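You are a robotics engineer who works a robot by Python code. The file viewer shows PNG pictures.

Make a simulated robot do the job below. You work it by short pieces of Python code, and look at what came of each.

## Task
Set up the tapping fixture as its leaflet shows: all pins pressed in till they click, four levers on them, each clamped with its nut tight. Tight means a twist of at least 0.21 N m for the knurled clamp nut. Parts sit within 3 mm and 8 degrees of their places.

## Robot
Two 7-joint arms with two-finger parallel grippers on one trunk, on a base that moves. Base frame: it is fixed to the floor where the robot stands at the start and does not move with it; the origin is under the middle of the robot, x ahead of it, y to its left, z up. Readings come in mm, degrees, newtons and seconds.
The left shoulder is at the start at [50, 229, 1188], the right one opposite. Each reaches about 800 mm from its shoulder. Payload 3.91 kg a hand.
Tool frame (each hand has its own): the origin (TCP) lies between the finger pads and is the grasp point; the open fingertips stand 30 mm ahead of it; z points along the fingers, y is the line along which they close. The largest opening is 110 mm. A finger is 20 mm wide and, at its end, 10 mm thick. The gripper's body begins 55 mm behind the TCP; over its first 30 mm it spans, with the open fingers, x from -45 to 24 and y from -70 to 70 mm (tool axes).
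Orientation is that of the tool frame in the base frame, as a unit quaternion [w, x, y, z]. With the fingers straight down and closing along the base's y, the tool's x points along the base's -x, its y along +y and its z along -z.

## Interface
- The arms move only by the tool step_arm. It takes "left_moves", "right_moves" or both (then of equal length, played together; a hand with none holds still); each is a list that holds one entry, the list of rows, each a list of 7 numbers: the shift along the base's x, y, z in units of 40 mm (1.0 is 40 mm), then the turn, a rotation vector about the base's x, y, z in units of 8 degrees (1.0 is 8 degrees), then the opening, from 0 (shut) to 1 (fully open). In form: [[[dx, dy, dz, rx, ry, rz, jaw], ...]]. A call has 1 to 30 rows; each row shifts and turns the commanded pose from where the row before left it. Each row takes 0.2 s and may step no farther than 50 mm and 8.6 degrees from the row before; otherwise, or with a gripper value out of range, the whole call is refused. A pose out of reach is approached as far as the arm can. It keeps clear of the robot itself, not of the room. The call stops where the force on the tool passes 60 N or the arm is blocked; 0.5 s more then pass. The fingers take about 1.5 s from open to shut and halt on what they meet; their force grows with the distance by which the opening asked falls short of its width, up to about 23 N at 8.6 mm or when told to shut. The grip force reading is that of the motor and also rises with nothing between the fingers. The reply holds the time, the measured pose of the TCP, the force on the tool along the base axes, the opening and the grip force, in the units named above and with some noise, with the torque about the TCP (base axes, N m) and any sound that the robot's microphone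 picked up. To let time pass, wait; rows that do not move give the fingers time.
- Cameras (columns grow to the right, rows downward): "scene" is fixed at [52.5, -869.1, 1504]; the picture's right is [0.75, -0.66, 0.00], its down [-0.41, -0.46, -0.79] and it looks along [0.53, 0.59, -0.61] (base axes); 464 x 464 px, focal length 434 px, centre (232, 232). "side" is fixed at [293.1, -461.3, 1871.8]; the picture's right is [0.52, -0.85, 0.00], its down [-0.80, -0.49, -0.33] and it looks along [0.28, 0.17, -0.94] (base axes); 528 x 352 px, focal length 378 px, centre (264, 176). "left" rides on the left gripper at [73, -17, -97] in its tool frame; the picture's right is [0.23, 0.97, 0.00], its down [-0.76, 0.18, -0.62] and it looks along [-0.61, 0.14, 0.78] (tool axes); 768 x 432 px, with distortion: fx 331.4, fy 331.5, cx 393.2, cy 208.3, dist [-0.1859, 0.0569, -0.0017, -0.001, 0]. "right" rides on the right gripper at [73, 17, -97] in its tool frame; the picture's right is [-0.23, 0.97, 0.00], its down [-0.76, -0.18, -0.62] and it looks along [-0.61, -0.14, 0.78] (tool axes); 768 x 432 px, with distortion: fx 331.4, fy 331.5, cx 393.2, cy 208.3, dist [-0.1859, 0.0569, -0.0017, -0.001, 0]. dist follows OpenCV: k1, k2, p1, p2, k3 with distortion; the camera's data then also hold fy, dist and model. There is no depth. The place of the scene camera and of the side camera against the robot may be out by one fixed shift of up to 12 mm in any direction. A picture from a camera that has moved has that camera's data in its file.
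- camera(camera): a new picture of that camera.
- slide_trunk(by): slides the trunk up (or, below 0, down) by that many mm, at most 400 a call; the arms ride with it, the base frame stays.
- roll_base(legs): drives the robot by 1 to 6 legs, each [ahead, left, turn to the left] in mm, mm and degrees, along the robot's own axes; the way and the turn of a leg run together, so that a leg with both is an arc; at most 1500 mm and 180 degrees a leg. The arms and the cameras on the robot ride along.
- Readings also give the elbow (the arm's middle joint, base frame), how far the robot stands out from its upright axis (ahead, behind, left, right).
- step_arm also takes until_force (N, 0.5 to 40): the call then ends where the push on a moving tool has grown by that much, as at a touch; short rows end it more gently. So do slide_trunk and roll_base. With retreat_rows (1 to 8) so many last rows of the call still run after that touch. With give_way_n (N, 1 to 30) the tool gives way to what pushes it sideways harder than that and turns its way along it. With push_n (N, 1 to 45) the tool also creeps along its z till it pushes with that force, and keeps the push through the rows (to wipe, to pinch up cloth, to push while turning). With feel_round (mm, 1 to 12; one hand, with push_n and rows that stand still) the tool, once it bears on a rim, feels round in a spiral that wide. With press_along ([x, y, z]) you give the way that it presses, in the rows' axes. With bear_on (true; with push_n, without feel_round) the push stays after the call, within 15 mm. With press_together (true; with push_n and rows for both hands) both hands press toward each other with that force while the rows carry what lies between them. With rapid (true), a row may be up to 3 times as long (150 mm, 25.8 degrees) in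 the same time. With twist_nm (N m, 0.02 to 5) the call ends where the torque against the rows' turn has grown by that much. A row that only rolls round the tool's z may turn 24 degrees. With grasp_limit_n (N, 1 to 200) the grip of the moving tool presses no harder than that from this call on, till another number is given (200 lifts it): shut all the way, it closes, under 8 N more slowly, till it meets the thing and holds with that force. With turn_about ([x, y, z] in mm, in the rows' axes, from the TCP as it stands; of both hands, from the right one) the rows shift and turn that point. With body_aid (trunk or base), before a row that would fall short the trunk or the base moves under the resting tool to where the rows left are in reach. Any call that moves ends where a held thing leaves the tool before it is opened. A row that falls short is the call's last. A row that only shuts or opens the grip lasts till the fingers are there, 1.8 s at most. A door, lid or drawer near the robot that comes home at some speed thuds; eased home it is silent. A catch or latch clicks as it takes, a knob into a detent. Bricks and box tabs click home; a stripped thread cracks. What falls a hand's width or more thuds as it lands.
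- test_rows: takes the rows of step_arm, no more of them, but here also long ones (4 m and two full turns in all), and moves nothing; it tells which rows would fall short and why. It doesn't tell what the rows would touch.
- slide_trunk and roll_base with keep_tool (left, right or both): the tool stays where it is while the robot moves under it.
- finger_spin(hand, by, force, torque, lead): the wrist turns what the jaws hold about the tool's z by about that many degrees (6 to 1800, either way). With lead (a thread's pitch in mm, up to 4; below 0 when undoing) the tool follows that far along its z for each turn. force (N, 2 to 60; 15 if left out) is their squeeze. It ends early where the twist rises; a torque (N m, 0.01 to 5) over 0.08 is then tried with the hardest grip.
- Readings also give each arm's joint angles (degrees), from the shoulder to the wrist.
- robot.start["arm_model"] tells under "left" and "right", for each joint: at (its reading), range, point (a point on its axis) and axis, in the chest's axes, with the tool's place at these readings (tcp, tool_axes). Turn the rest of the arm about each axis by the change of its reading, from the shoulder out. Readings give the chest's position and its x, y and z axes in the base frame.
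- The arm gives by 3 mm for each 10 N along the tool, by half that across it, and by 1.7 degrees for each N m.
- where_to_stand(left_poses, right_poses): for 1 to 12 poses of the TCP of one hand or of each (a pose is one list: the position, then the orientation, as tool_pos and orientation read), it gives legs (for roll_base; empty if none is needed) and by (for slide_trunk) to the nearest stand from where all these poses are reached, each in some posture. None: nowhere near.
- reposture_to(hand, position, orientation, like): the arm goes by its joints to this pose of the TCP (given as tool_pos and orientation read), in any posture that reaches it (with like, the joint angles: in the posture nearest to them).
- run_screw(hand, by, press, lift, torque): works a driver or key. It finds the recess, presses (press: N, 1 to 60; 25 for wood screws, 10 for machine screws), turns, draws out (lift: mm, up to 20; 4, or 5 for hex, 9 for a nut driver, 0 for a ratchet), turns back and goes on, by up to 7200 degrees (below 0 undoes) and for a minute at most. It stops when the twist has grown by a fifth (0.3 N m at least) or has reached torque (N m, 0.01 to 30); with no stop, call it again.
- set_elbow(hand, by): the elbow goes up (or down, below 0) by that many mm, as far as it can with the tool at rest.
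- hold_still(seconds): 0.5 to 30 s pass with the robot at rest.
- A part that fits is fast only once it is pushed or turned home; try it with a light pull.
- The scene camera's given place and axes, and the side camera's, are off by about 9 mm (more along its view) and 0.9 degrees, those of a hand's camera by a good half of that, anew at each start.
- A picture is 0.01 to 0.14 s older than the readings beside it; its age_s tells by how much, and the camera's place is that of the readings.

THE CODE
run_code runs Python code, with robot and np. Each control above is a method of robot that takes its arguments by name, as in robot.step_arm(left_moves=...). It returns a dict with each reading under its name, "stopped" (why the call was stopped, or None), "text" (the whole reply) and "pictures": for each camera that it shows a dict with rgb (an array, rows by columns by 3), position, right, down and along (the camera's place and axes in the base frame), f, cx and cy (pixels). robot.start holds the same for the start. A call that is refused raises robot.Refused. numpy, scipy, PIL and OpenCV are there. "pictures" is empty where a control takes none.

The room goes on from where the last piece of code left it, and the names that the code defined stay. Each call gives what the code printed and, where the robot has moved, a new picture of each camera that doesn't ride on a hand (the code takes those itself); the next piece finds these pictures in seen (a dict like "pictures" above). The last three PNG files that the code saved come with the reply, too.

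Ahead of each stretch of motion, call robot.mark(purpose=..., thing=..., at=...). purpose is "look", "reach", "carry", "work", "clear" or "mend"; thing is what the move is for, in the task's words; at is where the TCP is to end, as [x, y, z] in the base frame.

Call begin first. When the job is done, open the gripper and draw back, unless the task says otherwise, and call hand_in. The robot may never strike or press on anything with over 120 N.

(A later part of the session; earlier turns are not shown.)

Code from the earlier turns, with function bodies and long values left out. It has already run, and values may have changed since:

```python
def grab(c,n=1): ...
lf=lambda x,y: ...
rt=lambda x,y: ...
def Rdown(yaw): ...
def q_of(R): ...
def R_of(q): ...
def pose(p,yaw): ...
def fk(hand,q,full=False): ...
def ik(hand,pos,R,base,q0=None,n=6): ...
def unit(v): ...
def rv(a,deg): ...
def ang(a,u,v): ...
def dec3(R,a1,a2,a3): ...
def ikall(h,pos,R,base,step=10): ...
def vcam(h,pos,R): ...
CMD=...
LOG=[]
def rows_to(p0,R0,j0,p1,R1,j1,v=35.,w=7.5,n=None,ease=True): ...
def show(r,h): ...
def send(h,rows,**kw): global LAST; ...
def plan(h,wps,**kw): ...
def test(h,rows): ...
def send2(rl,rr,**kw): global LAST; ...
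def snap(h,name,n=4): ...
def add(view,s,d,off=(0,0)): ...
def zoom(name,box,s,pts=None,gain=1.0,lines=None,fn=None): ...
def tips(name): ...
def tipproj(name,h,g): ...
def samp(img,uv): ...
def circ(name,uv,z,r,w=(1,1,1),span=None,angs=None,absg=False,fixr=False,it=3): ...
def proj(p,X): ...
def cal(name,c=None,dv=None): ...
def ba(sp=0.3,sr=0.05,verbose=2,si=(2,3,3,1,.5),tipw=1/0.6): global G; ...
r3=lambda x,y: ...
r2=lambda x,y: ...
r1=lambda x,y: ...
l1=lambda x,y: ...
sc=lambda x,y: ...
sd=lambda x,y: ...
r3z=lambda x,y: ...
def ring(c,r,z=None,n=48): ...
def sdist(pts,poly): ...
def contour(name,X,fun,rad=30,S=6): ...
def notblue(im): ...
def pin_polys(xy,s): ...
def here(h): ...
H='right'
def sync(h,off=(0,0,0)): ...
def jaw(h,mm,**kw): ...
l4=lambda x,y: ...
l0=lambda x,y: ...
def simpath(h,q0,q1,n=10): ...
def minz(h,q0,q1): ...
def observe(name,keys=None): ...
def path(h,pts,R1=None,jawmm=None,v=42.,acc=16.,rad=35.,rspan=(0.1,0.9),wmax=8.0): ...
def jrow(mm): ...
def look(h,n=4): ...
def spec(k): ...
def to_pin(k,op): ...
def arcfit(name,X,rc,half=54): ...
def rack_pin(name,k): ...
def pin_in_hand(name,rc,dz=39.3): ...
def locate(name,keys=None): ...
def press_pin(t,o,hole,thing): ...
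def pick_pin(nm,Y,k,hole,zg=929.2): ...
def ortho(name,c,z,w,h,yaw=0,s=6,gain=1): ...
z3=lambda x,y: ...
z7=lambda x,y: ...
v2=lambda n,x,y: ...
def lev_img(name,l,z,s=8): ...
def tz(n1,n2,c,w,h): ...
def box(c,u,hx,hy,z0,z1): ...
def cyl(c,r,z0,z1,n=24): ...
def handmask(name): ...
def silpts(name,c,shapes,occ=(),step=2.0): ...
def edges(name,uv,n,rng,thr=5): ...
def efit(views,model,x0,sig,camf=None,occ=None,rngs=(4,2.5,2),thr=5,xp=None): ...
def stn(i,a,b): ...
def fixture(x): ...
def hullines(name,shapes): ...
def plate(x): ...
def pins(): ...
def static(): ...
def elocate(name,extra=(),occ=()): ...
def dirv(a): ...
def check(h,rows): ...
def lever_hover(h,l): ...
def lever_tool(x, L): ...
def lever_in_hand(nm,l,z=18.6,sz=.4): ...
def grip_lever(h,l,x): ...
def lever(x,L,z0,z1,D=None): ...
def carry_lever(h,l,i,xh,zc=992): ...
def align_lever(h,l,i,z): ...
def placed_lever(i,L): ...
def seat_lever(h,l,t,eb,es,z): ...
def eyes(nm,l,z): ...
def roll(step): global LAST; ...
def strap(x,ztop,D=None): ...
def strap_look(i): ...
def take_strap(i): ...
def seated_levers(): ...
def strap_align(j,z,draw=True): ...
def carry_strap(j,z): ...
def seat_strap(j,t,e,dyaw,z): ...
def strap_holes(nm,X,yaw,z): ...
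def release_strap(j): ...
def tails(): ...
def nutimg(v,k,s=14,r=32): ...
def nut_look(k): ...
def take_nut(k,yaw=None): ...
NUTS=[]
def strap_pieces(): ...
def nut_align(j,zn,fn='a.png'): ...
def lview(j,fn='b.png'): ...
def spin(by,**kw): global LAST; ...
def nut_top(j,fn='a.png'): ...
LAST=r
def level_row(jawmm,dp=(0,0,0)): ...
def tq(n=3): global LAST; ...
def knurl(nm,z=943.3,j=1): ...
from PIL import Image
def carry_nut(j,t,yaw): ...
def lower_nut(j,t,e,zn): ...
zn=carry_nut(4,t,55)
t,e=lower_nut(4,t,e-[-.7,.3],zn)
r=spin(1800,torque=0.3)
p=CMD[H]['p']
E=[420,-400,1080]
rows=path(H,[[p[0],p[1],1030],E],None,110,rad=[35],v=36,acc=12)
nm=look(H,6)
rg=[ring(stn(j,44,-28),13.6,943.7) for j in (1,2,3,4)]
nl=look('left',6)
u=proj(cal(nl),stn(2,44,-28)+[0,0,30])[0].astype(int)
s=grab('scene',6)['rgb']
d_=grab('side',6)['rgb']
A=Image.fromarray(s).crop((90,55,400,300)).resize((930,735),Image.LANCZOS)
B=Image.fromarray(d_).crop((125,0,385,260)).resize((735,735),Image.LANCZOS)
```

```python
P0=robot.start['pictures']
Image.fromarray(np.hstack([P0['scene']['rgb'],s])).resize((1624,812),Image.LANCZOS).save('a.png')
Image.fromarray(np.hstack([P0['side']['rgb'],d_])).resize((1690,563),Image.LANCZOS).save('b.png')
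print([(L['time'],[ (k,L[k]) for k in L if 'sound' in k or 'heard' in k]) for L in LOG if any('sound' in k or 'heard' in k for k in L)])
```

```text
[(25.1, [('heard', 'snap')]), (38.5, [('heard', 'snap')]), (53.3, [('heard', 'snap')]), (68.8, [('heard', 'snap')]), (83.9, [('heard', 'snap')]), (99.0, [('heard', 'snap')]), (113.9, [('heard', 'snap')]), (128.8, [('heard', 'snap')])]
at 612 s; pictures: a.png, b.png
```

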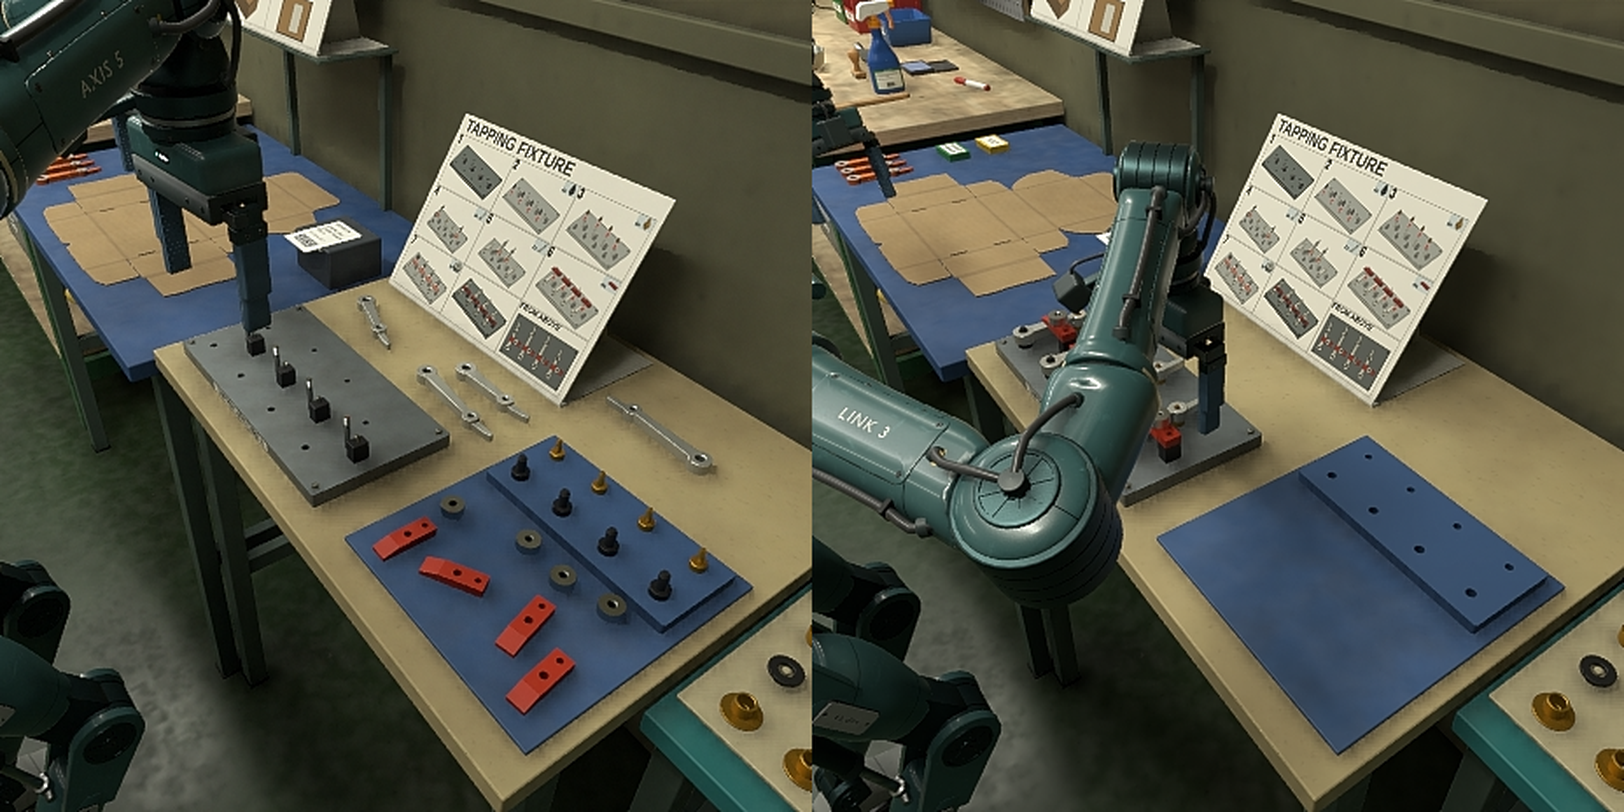

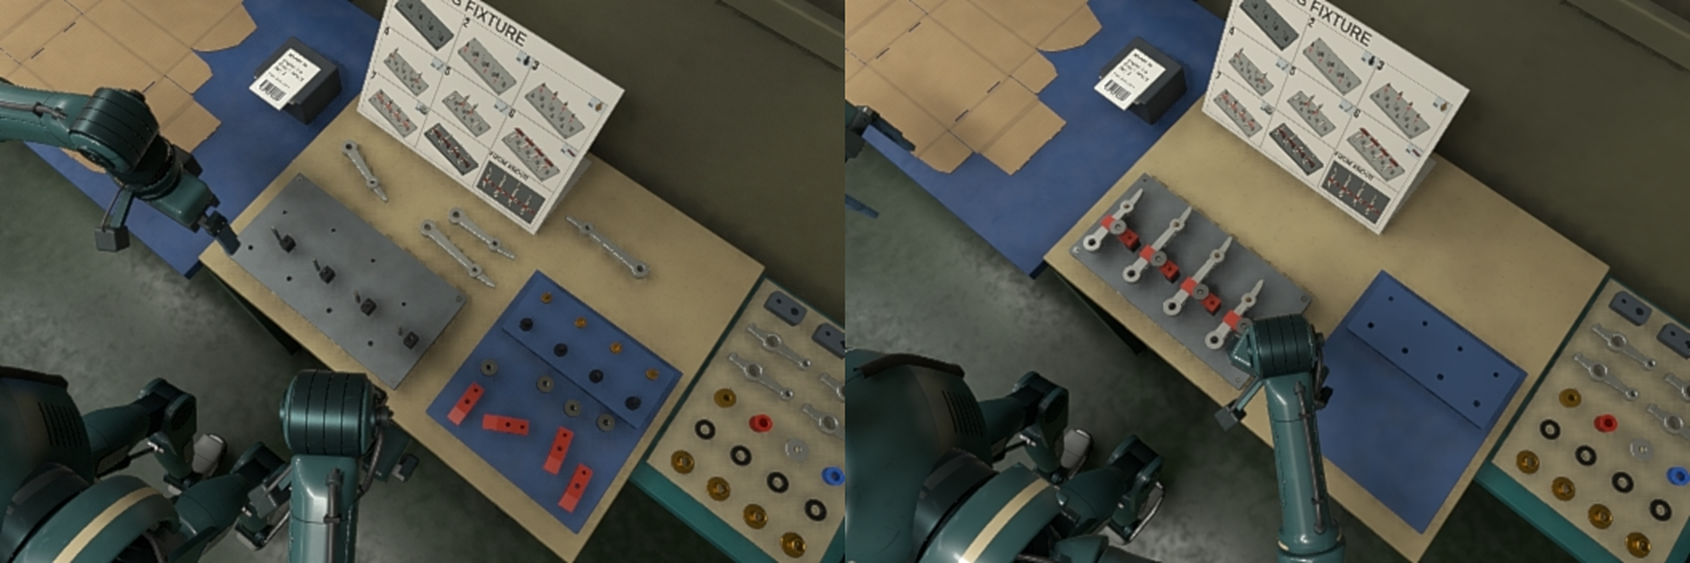

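Request:
hand_in()

```text
Handed in.
```

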